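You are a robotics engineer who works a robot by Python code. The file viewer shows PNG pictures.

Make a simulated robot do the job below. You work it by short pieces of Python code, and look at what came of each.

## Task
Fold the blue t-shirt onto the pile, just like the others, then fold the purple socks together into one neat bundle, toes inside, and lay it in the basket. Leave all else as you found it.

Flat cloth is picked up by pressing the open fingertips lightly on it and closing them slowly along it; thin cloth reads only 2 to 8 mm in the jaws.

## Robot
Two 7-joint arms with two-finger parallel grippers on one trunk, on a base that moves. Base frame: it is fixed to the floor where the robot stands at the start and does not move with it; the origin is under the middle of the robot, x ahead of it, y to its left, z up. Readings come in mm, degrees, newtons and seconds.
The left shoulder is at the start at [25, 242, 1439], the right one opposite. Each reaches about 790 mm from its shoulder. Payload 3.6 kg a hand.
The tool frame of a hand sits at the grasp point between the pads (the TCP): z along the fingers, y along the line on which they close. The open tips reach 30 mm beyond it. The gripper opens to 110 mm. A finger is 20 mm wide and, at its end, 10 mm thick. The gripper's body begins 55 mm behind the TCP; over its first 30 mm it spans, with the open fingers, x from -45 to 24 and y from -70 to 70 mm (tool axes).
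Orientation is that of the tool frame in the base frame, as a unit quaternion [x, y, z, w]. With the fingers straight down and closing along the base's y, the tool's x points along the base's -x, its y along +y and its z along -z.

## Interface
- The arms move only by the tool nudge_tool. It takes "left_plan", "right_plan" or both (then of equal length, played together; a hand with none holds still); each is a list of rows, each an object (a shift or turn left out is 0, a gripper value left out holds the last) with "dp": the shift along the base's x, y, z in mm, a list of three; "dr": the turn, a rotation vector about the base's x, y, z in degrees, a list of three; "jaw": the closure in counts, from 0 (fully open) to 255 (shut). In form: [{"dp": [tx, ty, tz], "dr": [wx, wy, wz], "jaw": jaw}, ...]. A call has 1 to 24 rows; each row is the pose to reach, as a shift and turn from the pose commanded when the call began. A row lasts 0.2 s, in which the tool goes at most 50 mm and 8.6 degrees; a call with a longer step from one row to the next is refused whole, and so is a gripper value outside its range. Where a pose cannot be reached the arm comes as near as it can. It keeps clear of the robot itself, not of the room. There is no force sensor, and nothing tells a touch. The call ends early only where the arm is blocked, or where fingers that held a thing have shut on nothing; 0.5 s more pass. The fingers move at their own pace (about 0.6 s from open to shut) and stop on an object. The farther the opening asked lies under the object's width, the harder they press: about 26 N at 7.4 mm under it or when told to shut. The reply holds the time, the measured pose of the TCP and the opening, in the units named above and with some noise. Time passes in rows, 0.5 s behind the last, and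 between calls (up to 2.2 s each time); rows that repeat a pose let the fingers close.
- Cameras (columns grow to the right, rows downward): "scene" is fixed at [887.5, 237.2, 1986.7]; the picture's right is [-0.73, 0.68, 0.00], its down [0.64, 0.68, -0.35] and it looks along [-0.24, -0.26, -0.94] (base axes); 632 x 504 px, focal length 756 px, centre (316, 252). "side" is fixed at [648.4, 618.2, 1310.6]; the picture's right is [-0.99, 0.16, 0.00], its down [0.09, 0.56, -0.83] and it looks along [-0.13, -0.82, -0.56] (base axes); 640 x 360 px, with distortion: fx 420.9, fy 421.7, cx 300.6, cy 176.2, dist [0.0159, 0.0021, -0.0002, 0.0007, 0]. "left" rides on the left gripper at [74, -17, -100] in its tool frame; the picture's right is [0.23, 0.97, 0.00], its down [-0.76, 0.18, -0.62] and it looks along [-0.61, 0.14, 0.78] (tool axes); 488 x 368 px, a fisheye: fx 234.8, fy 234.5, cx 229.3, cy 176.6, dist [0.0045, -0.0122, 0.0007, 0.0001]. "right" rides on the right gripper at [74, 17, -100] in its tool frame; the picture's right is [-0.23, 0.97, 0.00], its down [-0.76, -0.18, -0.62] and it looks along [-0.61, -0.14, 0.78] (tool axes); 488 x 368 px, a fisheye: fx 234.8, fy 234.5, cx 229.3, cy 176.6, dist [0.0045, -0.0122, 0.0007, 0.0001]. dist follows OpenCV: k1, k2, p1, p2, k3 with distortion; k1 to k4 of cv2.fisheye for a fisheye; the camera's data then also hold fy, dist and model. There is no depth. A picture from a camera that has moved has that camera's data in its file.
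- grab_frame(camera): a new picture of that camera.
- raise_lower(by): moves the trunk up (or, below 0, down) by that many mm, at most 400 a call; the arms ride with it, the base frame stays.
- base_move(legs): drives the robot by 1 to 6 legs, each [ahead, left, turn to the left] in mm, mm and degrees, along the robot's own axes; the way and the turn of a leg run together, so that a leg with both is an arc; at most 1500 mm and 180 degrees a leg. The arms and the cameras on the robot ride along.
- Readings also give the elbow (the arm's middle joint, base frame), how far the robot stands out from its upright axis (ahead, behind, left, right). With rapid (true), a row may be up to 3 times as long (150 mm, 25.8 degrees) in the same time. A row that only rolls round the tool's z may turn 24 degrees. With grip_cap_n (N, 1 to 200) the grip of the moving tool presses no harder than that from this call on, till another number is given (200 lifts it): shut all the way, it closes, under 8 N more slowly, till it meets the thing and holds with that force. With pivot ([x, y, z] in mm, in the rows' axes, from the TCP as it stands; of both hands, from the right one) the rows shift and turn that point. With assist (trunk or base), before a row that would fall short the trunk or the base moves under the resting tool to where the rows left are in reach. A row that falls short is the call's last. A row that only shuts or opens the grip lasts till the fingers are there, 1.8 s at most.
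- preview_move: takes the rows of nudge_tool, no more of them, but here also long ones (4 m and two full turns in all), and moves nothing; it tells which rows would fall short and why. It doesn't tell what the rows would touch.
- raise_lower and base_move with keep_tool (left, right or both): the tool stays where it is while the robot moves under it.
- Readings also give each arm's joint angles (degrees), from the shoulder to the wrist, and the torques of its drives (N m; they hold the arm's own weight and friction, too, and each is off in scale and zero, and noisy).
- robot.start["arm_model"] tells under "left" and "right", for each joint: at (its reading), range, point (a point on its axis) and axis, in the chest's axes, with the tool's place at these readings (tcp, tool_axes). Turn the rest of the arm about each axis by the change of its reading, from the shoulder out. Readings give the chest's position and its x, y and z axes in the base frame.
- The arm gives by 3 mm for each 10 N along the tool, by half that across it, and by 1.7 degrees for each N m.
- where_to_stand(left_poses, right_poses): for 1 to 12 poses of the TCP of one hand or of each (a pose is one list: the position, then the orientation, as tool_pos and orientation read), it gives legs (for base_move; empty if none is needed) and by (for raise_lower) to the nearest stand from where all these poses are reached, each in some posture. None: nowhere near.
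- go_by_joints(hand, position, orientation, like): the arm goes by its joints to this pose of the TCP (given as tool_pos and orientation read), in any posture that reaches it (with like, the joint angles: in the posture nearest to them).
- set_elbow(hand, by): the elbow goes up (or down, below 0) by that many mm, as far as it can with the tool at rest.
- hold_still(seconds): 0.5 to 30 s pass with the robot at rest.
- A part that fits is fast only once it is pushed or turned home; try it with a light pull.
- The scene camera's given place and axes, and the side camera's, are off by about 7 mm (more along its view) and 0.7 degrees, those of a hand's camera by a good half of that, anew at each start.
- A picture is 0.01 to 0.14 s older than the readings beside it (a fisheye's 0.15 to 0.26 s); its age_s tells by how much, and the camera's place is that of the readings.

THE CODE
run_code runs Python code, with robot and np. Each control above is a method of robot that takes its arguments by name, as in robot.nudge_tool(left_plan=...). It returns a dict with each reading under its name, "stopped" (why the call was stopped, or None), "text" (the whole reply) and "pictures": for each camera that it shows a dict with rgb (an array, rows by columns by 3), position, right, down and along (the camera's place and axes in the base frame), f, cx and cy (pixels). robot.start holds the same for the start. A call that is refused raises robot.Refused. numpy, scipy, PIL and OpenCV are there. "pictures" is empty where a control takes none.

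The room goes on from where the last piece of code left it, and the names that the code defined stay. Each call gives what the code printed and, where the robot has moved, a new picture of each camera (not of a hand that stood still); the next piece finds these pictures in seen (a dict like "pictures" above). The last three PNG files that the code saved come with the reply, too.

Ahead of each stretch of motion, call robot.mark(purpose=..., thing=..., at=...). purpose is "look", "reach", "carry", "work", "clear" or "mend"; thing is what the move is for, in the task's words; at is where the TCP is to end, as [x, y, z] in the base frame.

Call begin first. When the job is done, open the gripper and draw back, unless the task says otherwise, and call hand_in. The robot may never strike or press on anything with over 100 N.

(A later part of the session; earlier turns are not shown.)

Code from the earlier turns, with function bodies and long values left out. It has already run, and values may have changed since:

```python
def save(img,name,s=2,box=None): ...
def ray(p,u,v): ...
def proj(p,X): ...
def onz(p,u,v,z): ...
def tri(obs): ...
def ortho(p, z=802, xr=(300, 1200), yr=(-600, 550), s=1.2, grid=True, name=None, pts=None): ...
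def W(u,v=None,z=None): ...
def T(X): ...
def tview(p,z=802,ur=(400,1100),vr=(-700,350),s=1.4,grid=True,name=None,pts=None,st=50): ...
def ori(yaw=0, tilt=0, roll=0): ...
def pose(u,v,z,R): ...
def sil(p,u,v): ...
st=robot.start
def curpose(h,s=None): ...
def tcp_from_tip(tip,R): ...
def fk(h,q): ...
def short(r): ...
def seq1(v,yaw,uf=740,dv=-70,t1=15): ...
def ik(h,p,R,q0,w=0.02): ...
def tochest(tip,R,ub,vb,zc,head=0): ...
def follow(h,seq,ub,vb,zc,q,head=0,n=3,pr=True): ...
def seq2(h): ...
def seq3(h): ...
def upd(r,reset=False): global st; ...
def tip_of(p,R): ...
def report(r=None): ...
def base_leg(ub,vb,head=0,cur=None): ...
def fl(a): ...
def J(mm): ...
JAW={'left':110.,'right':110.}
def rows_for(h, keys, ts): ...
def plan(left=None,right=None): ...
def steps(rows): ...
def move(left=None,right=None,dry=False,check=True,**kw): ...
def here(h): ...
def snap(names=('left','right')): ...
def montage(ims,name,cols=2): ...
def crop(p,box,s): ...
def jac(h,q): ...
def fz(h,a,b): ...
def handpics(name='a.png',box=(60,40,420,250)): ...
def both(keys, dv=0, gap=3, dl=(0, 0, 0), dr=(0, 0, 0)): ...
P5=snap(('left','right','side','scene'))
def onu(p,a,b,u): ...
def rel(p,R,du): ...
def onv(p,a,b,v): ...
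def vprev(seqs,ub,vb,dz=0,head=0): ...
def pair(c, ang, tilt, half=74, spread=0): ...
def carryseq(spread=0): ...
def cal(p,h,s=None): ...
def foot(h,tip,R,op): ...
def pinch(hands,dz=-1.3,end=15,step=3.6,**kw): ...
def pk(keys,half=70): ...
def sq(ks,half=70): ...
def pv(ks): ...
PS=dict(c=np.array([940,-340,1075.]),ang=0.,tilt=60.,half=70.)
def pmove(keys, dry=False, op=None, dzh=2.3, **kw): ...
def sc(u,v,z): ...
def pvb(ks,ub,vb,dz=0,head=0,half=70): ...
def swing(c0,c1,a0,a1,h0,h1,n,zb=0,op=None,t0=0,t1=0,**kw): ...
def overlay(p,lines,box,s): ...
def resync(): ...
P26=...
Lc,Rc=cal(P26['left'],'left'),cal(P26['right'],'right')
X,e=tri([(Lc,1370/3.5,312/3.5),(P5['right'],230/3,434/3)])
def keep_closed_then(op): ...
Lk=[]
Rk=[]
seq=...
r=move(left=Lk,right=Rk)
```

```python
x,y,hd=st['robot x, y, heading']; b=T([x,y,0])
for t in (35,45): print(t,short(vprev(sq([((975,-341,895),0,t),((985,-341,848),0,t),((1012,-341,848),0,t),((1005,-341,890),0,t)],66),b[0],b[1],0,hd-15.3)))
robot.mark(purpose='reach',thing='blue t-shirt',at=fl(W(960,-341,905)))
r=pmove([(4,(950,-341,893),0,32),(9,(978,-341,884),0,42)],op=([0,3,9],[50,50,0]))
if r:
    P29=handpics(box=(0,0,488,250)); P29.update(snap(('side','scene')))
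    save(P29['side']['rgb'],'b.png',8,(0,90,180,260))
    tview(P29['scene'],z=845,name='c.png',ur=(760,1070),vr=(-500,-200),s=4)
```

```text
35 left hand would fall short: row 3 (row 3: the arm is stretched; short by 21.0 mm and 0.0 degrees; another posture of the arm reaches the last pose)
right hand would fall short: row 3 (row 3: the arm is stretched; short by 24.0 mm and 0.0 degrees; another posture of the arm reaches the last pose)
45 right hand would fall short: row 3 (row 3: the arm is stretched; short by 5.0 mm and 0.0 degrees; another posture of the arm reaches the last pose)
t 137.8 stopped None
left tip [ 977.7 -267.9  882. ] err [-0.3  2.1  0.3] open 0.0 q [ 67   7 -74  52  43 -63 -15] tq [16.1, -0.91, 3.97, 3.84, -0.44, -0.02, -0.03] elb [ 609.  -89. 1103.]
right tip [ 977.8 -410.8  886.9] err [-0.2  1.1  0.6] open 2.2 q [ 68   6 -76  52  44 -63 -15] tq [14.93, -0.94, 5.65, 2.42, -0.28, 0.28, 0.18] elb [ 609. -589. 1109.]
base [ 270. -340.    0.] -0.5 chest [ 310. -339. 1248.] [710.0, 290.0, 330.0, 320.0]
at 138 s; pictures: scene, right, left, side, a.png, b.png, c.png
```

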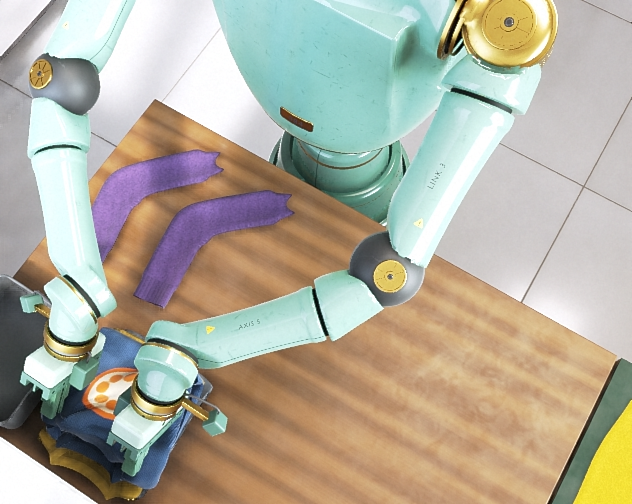

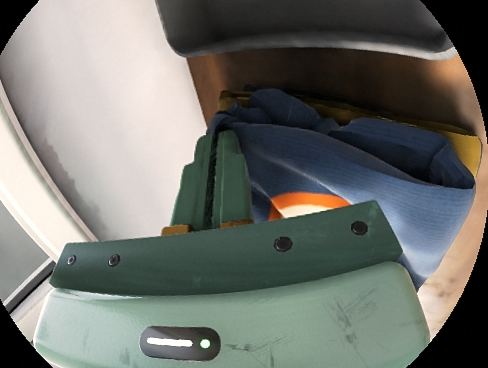

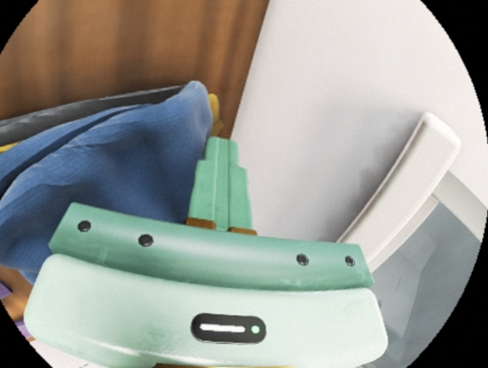

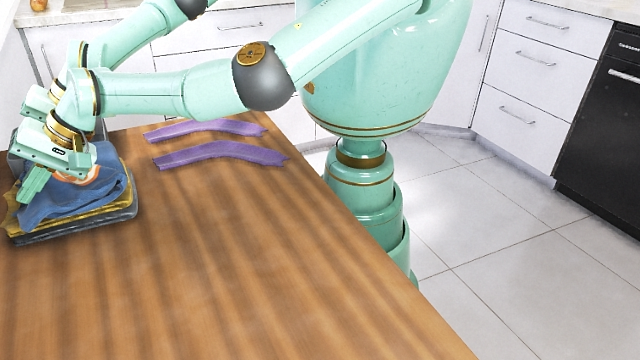

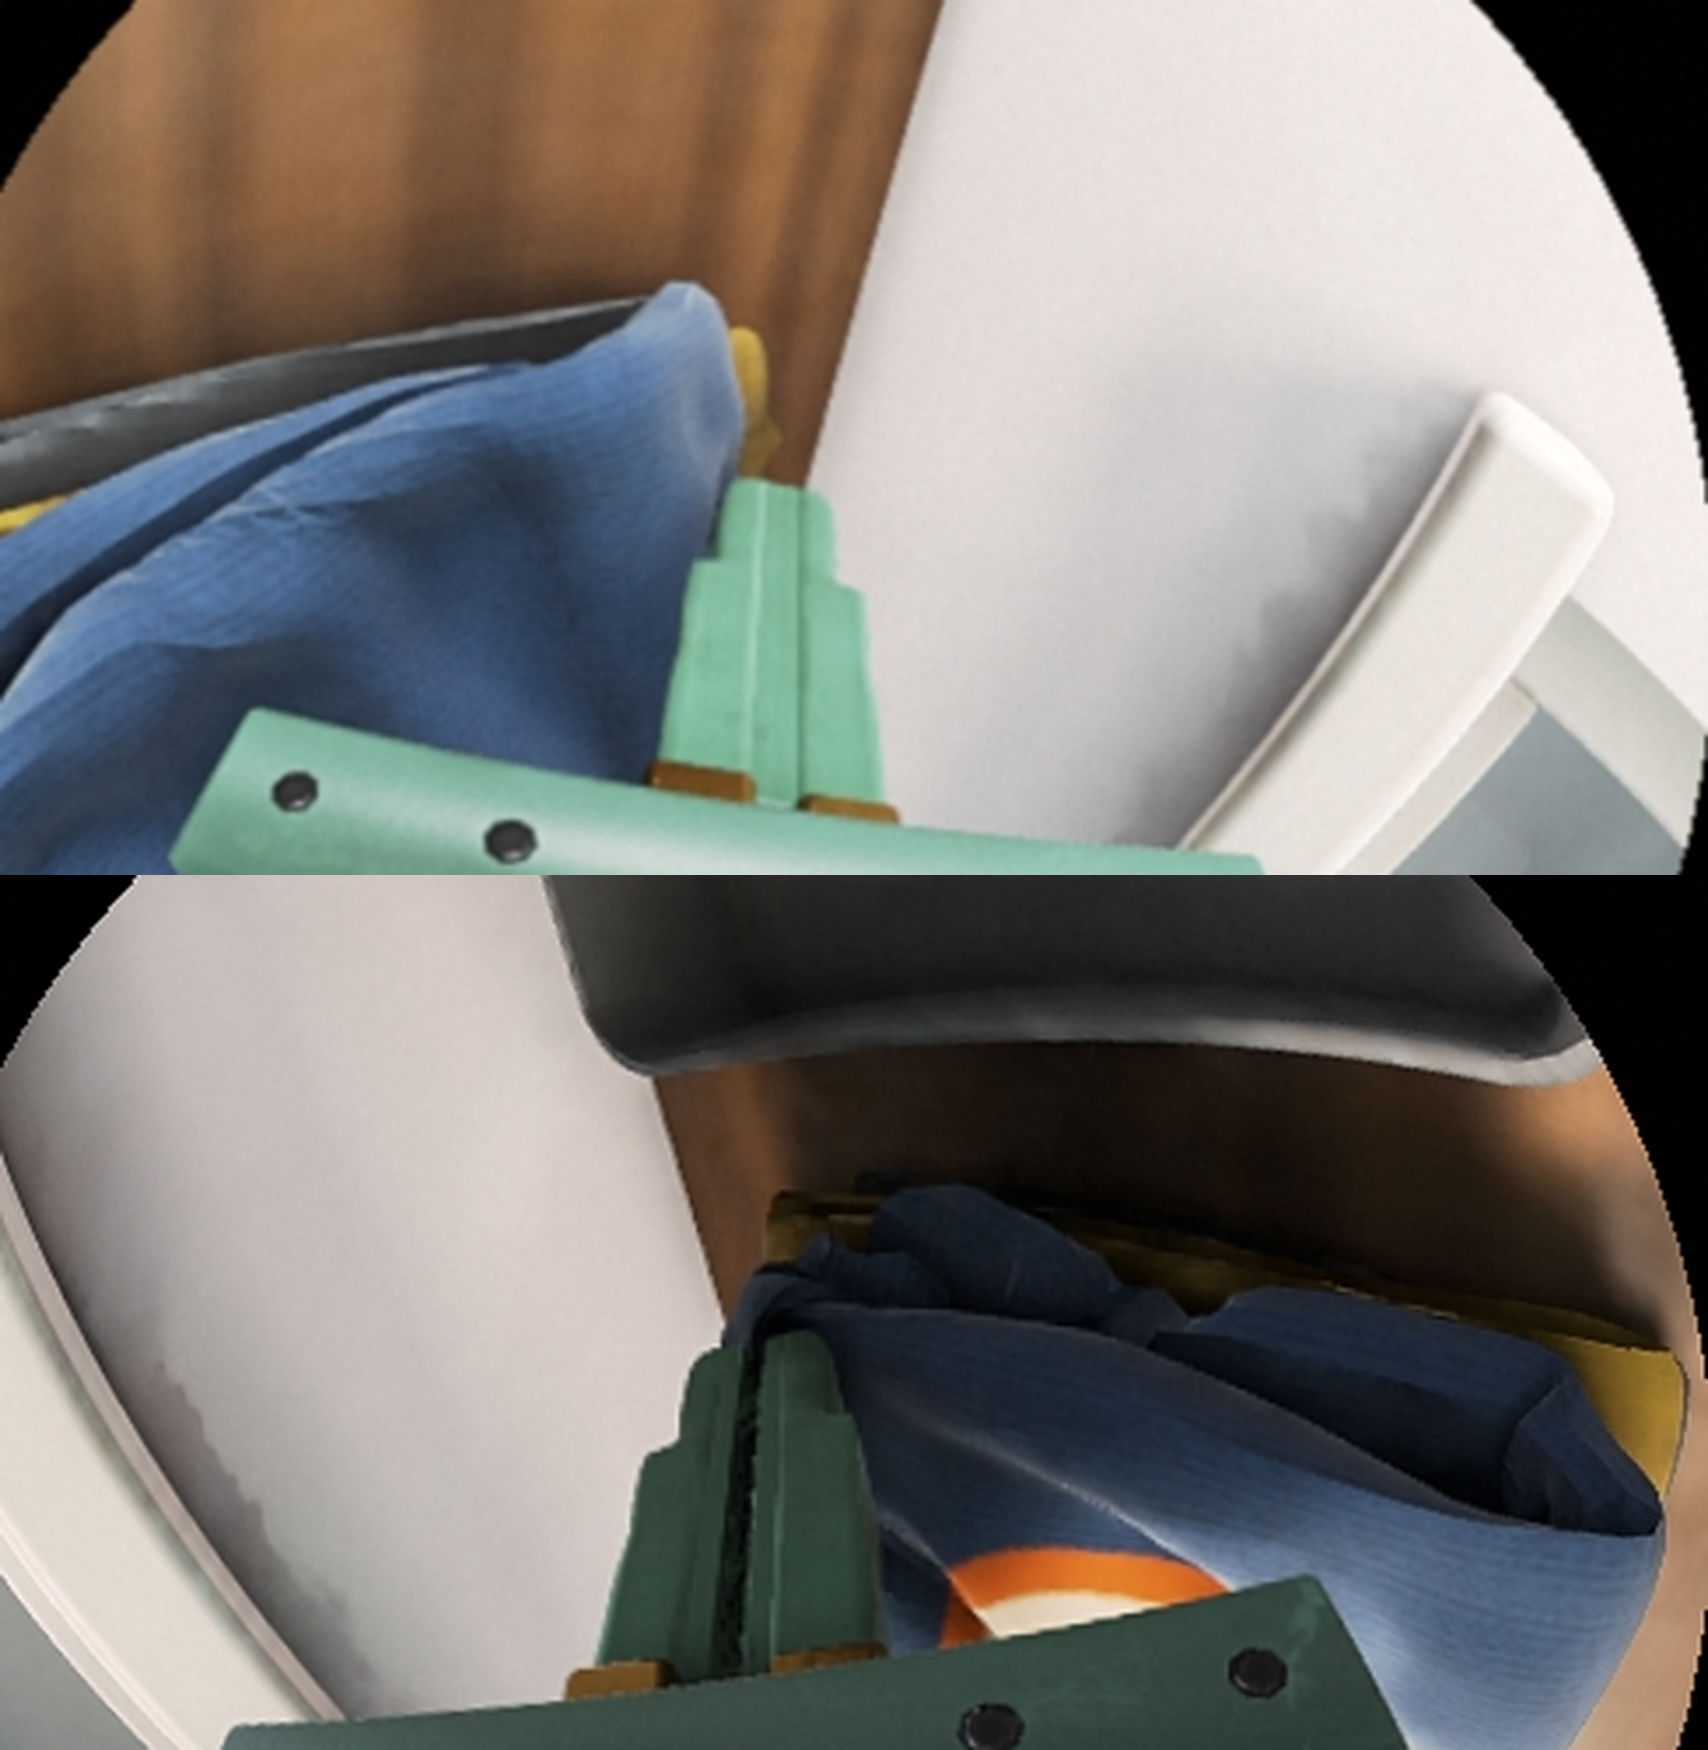

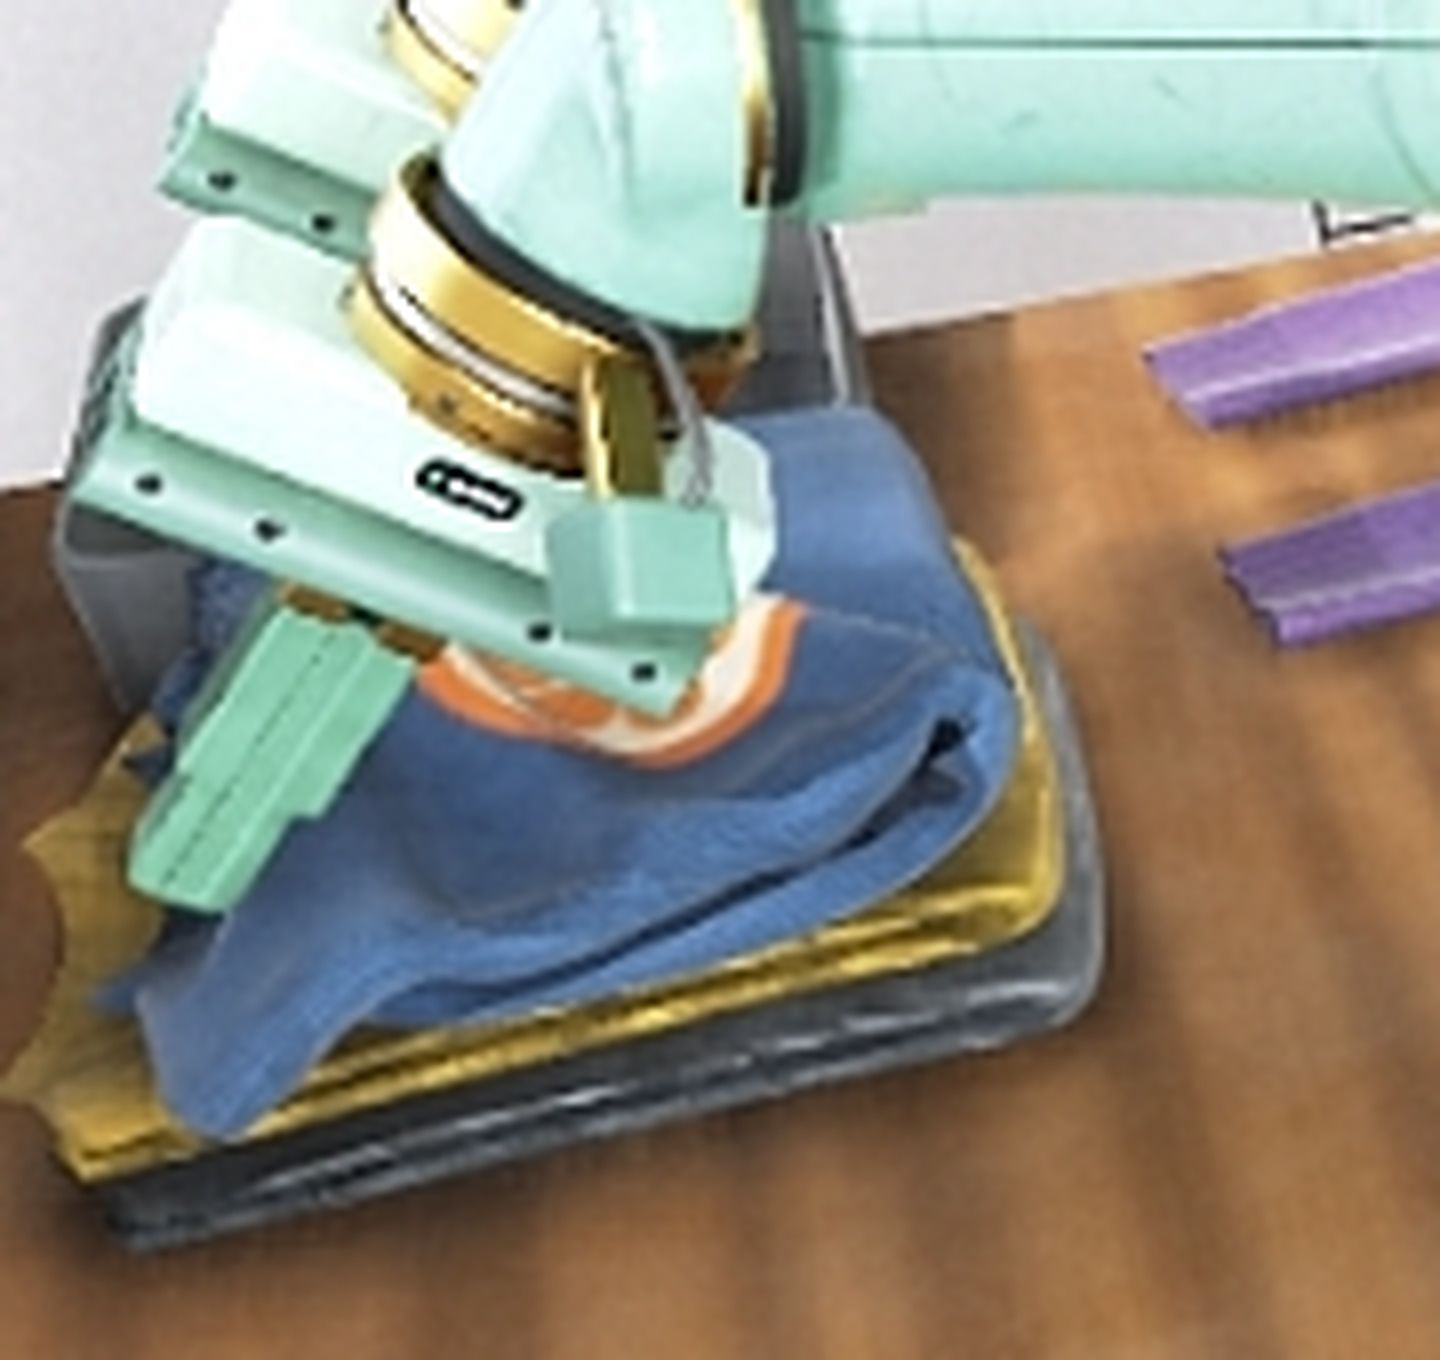

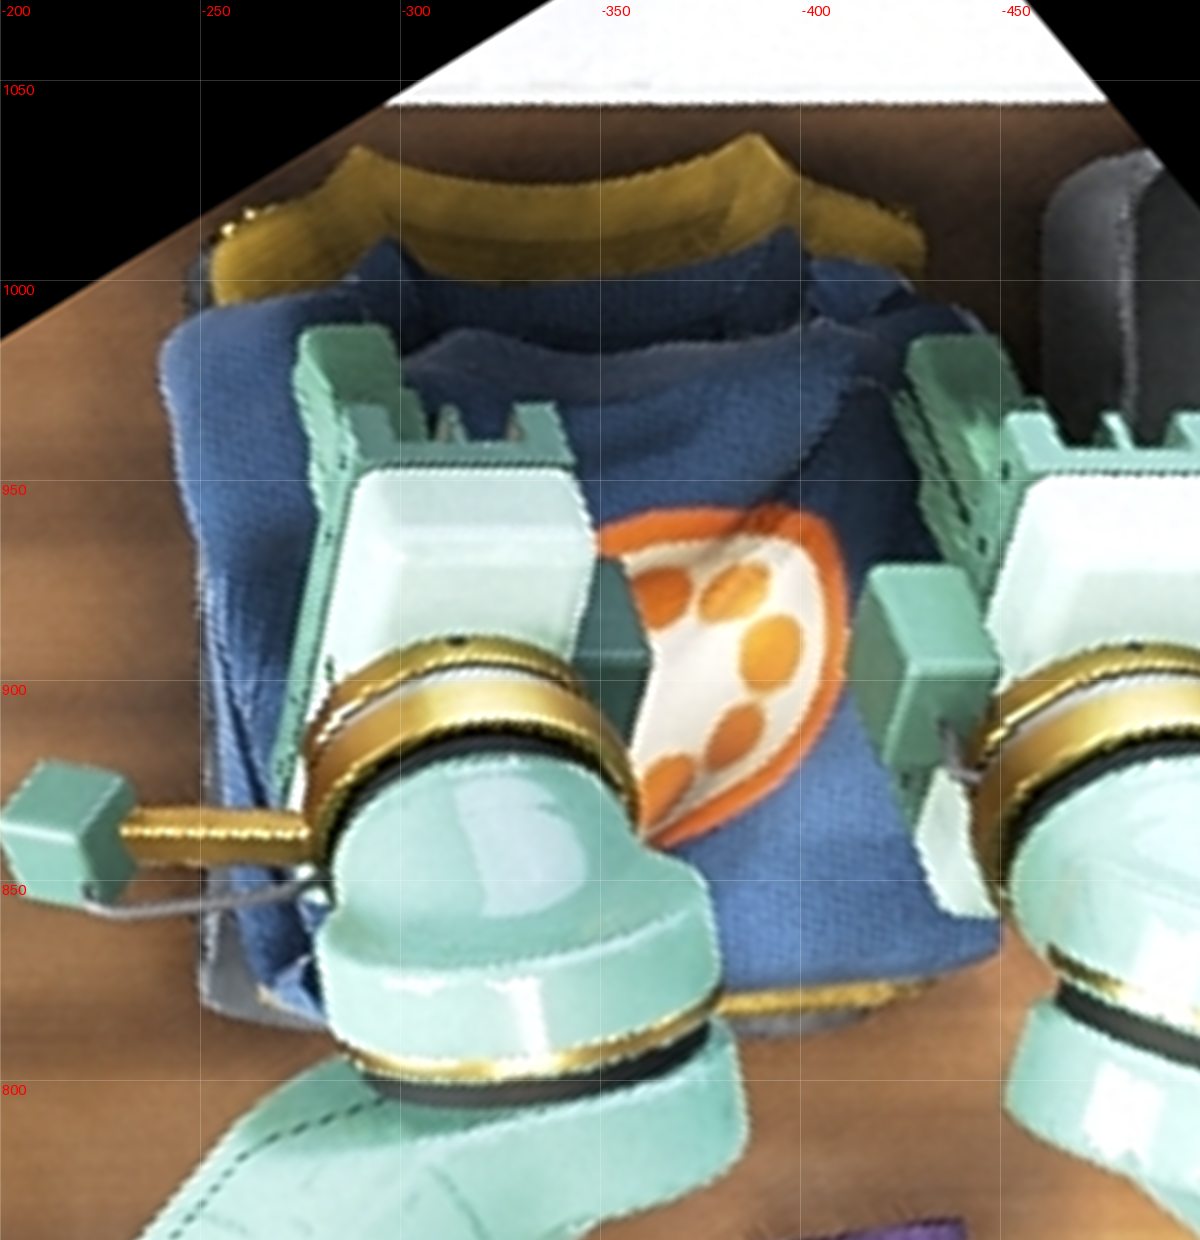

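```python
robot.mark(purpose='mend',thing='blue t-shirt',at=fl(W(925,-412,895)))
r=move(right=[(7,(943,-412,866),ori(90,36),None),(8,(943,-412,866),ori(90,36),20),(10,(941,-412,874),ori(90,36),20),(14,(928,-412,915),ori(90,36),20)],
       left=[(8,(975,-270,884),ori(-90,42)),(14,(960,-270,912),ori(-90,42))])
if r:
    P30=handpics(box=(0,0,488,250)); P30.update(snap(('side','scene')))
    save(P30['side']['rgb'],'b.png',8,(0,90,180,260))
    tview(P30['scene'],z=845,name='c.png',ur=(760,1070),vr=(-500,-200),s=4)
```

```text
t 141.3 stopped None
left tip [ 959.4 -268.3  912.5] err [-0.5  1.7  0.5] open 0.0 q [ 67  12 -72  65  45 -74 -10] tq [15.64, -1.05, 5.11, 3.58, -0.41, -0.07, -0.05] elb [ 607.  -65. 1104.]
right tip [ 927.8 -410.2  915.3] err [-0.1  1.9  0.3] open 20.2 q [ 68  13 -74  71  55 -82  -7] tq [14.28, -1.44, 6.22, 2.11, -0.19, 0.09, 0.07] elb [ 607. -626. 1112.]
base [ 270. -340.    0.] -0.5 chest [ 310. -339. 1248.] [690.0, 290.0, 350.0, 360.0]
at 141 s; pictures: scene, right, left, side, a.png, b.png, c.png
```

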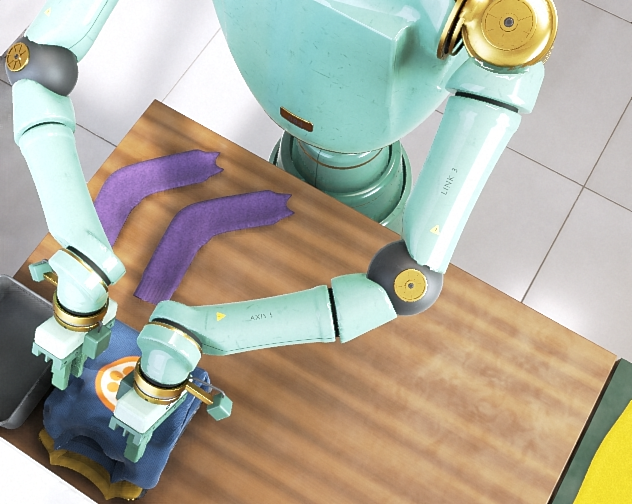

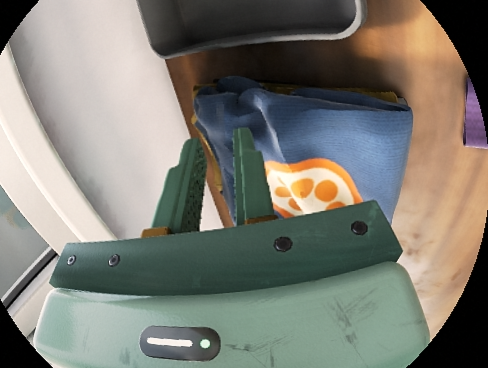

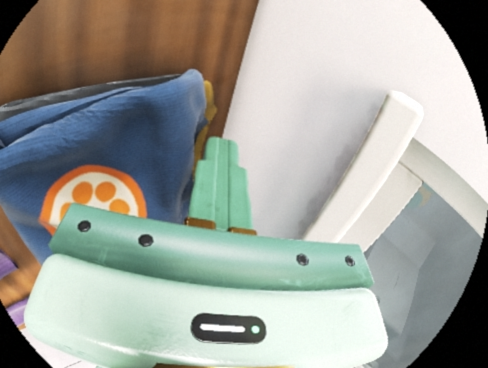

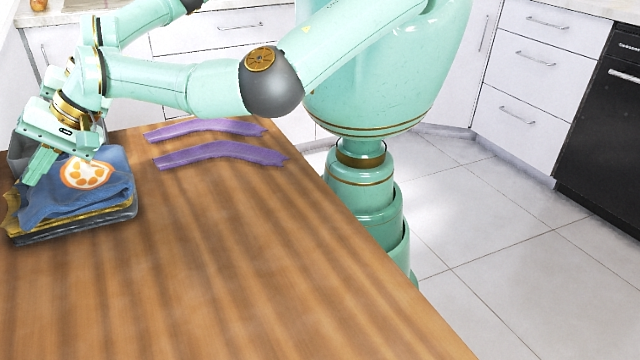

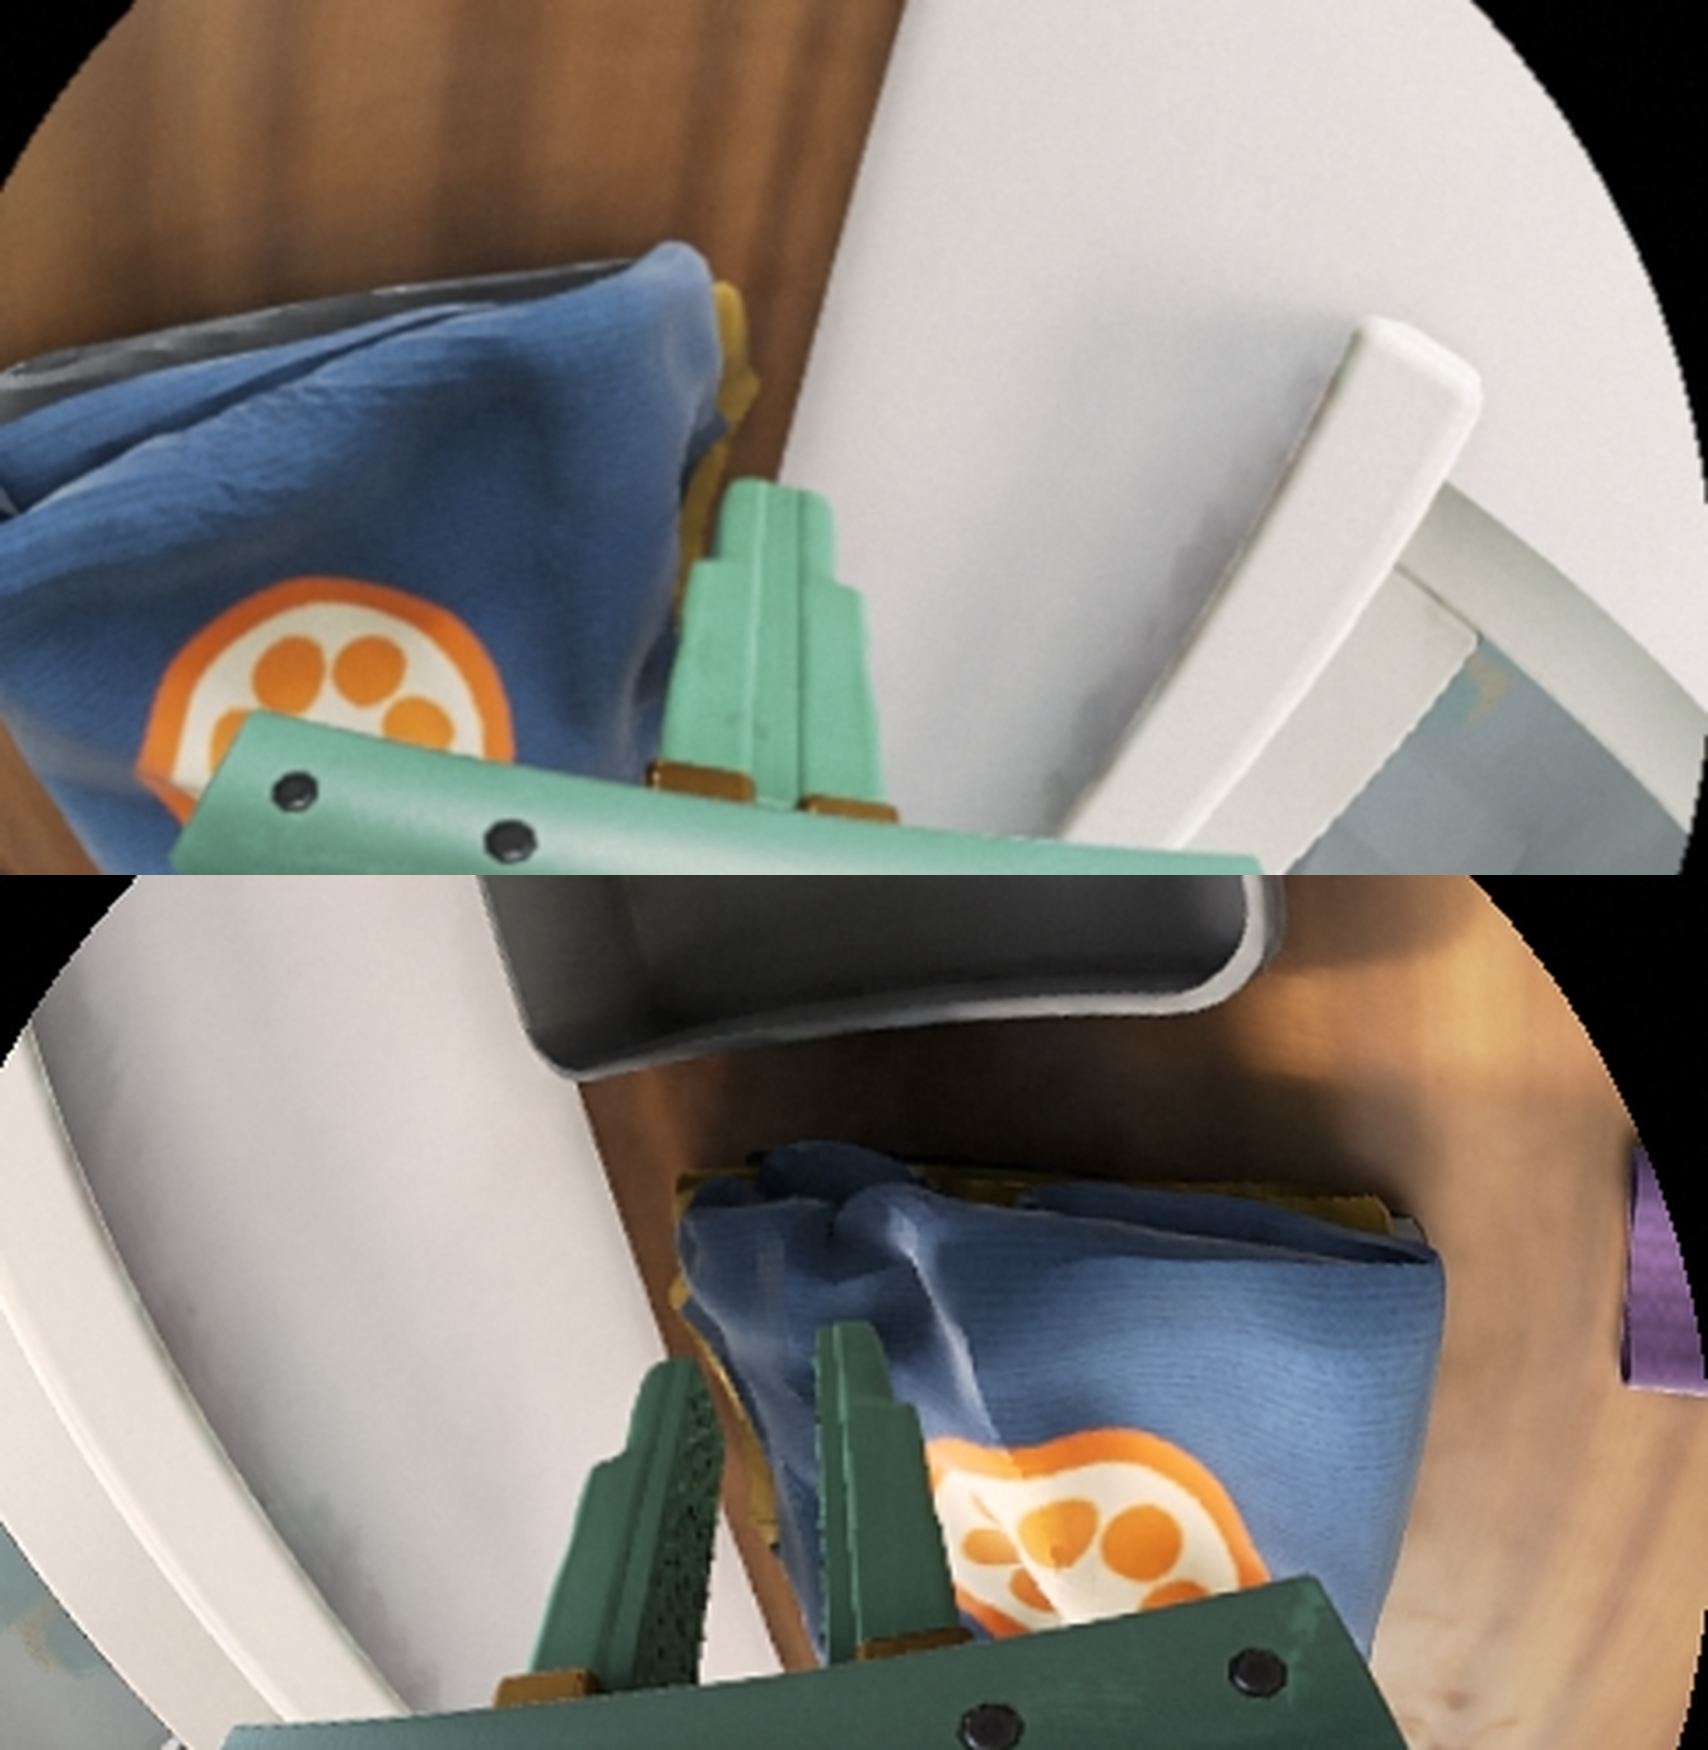

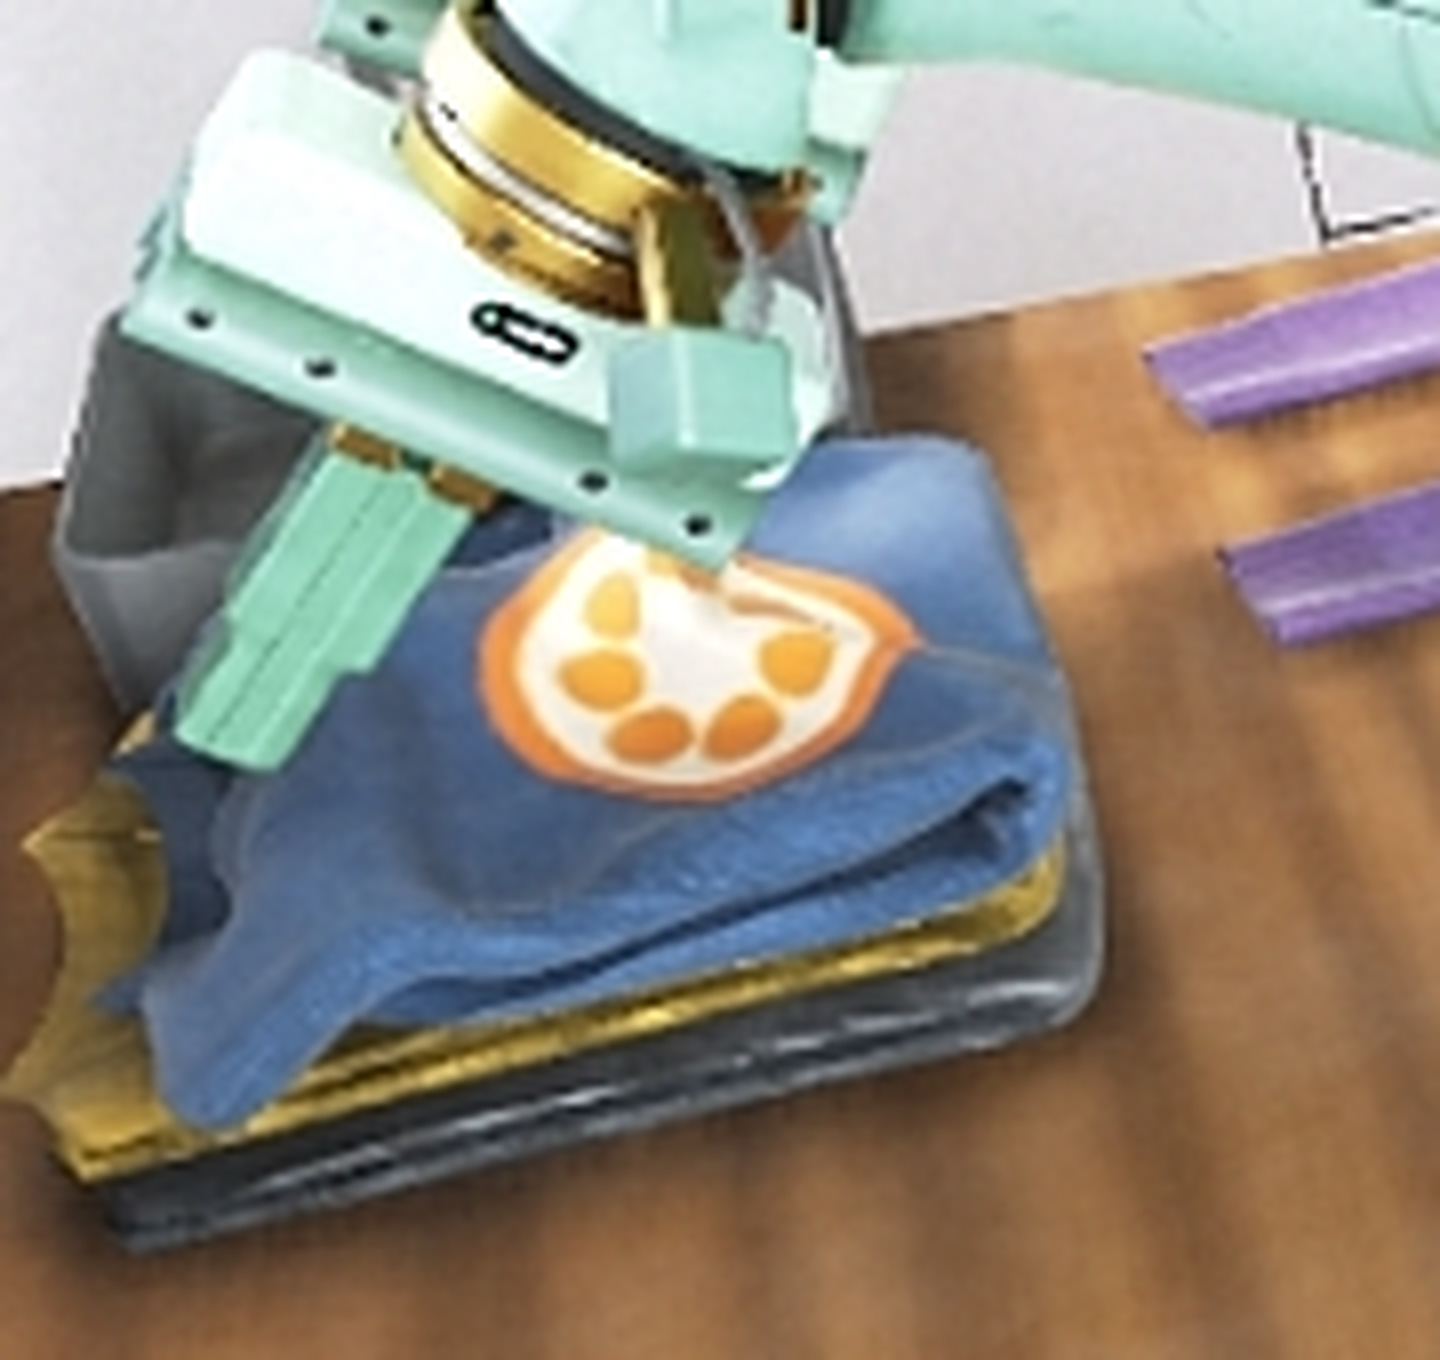

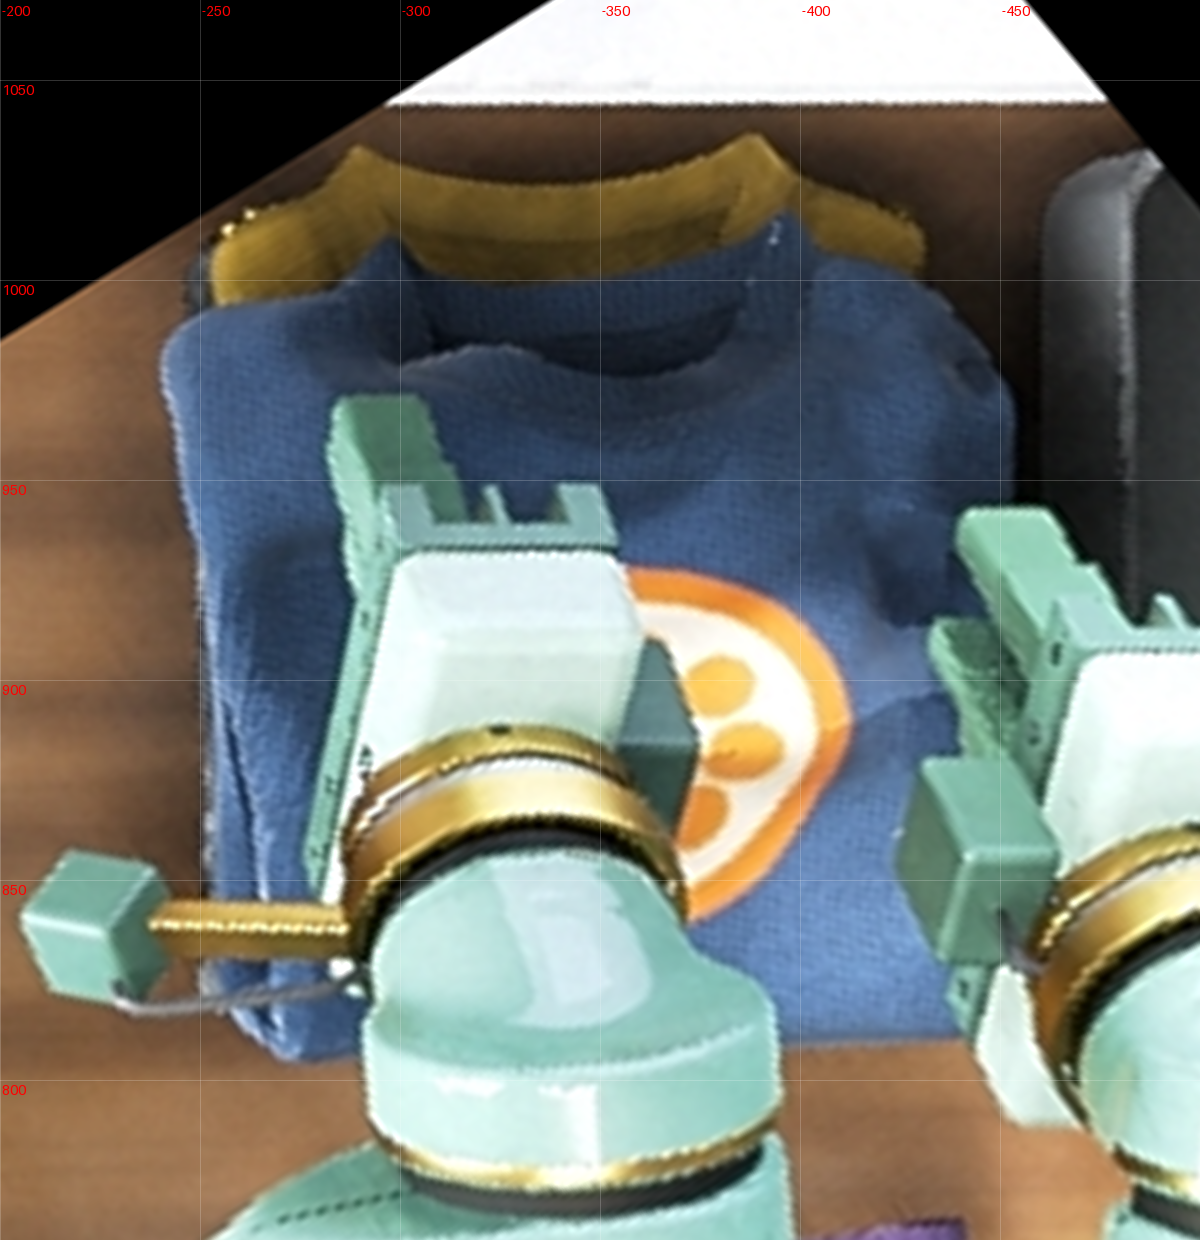

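```python
import inspect
P=snap(('scene','side','left','right'))
tview(P['scene'],845,(760,1080),(-520,-200),3,name='a.png',st=20)
save(P['side']['rgb'],'b.png',2.2)
montage([crop(P['left'],(0,0,488,368),2),crop(P['right'],(0,0,488,368),2)],'c.png',2)
report()
```

```text
t 141.3 stopped None
left tip [ 959.4 -268.3  912.5] err [-0.5  1.7  0.5] open 0.0 q [ 67  12 -72  65  45 -74 -10] tq [15.64, -1.05, 5.11, 3.58, -0.41, -0.07, -0.05] elb [ 607.  -65. 1104.]
right tip [ 927.8 -410.2  915.3] err [-0.1  1.9  0.3] open 20.2 q [ 68  13 -74  71  55 -82  -7] tq [14.28, -1.44, 6.22, 2.11, -0.19, 0.09, 0.07] elb [ 607. -626. 1112.]
base [ 270. -340.    0.] -0.5 chest [ 310. -339. 1248.] [690.0, 290.0, 350.0, 360.0]
at 141 s; pictures: a.png, b.png, c.png
```

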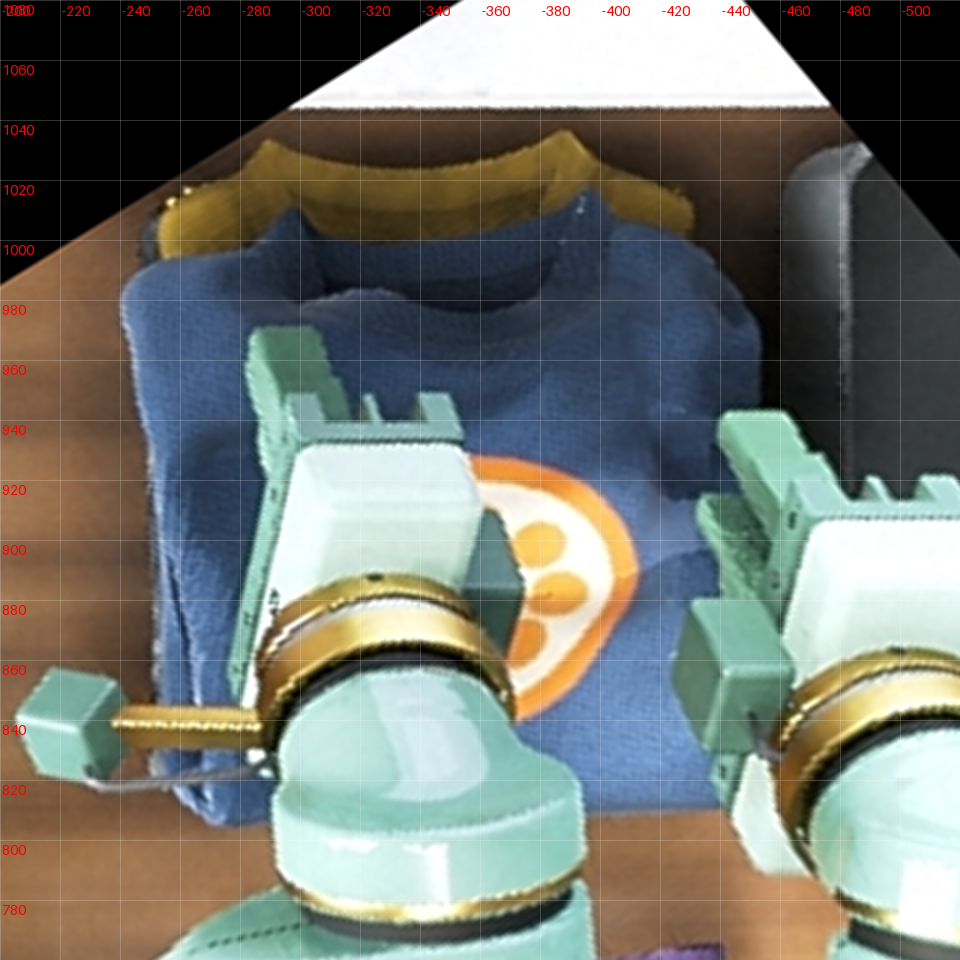

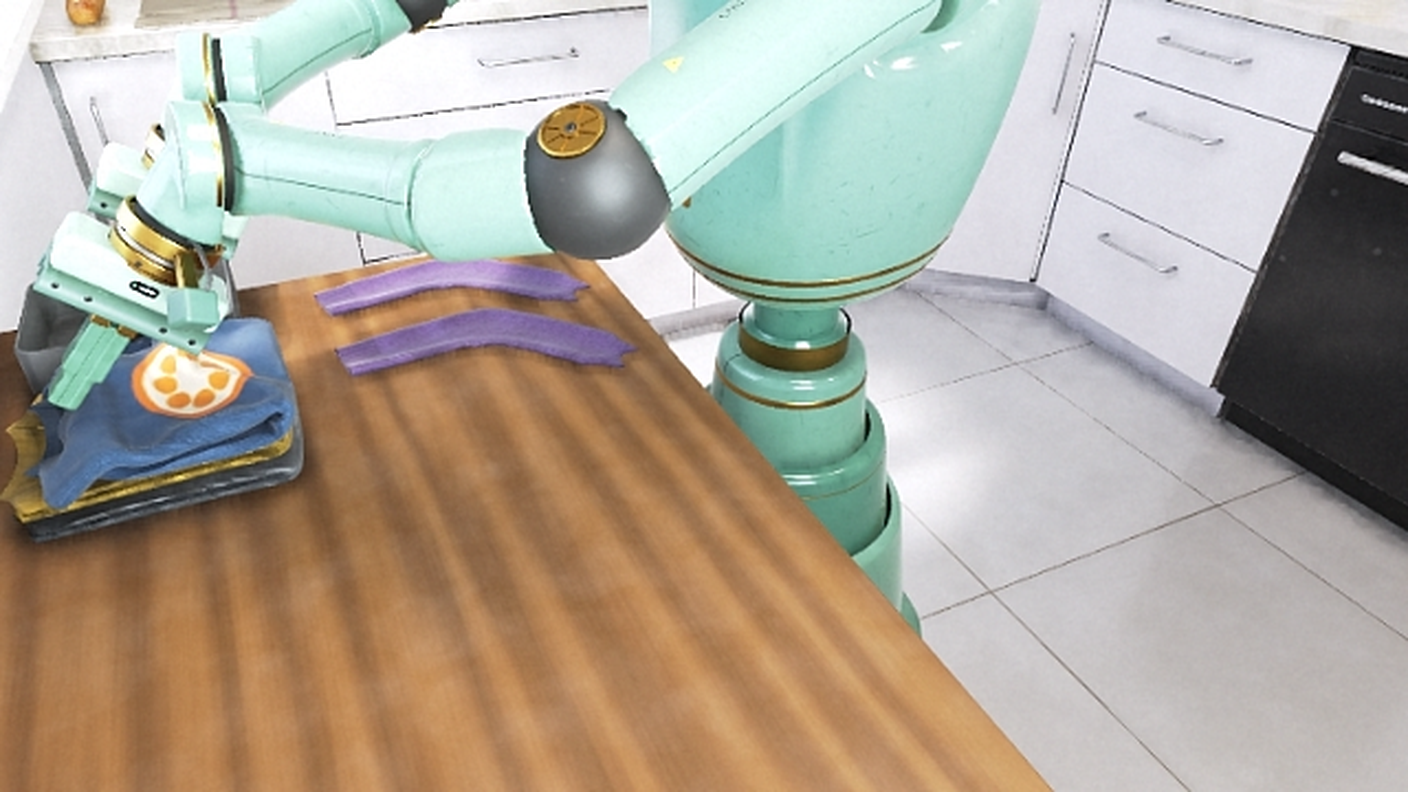

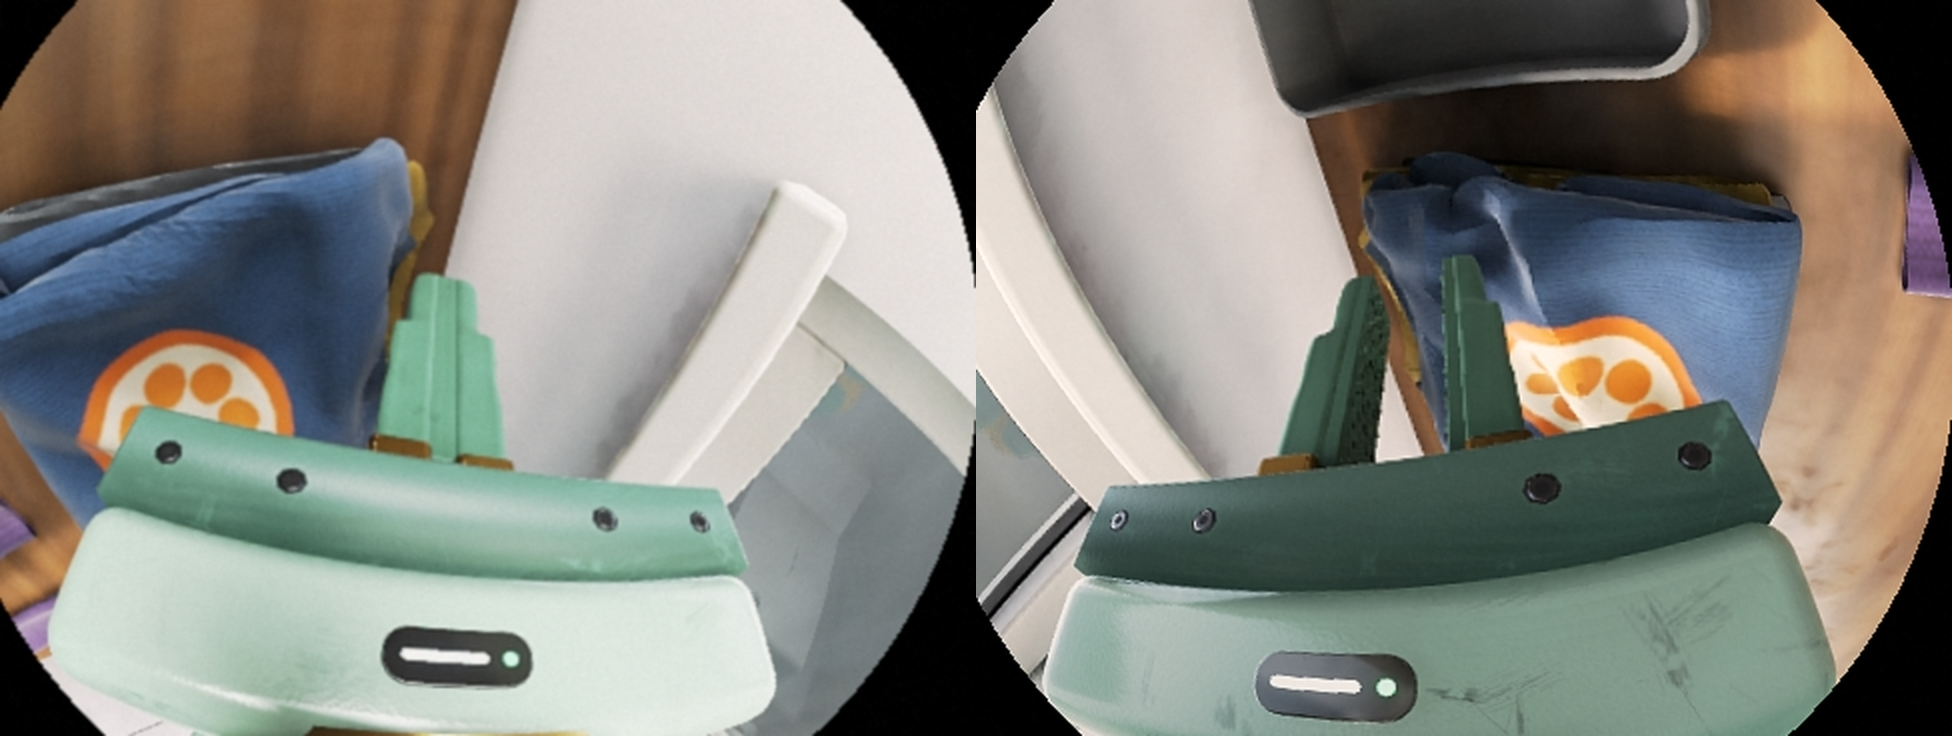

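```python
save(P['side']['rgb'],'a.png',7,(0,120,170,260))
montage([crop(P['left'],(0,50,240,260),4),crop(P['right'],(170,60,430,250),4)],'b.png',2)
L=[(3,(975,-275,880),ori(-90,46),0),(6,(980,-275,850),ori(-90,48),0),(10,(1002,-277,848),ori(-90,50),0)]
Rr=[(3,(965,-407,890),ori(90,44),0),(6,(982,-407,854),ori(90,48),0),(10,(1002,-405,852),ori(90,50),0)]
move(L,Rr,dry=True)
```

```text
{'left': (10, (np.float64(15.2), np.float64(1.7))), 'right': (10, (np.float64(18.5), np.float64(3.5)))} every row is in reach
at 141 s; pictures: scene, side, a.png
```

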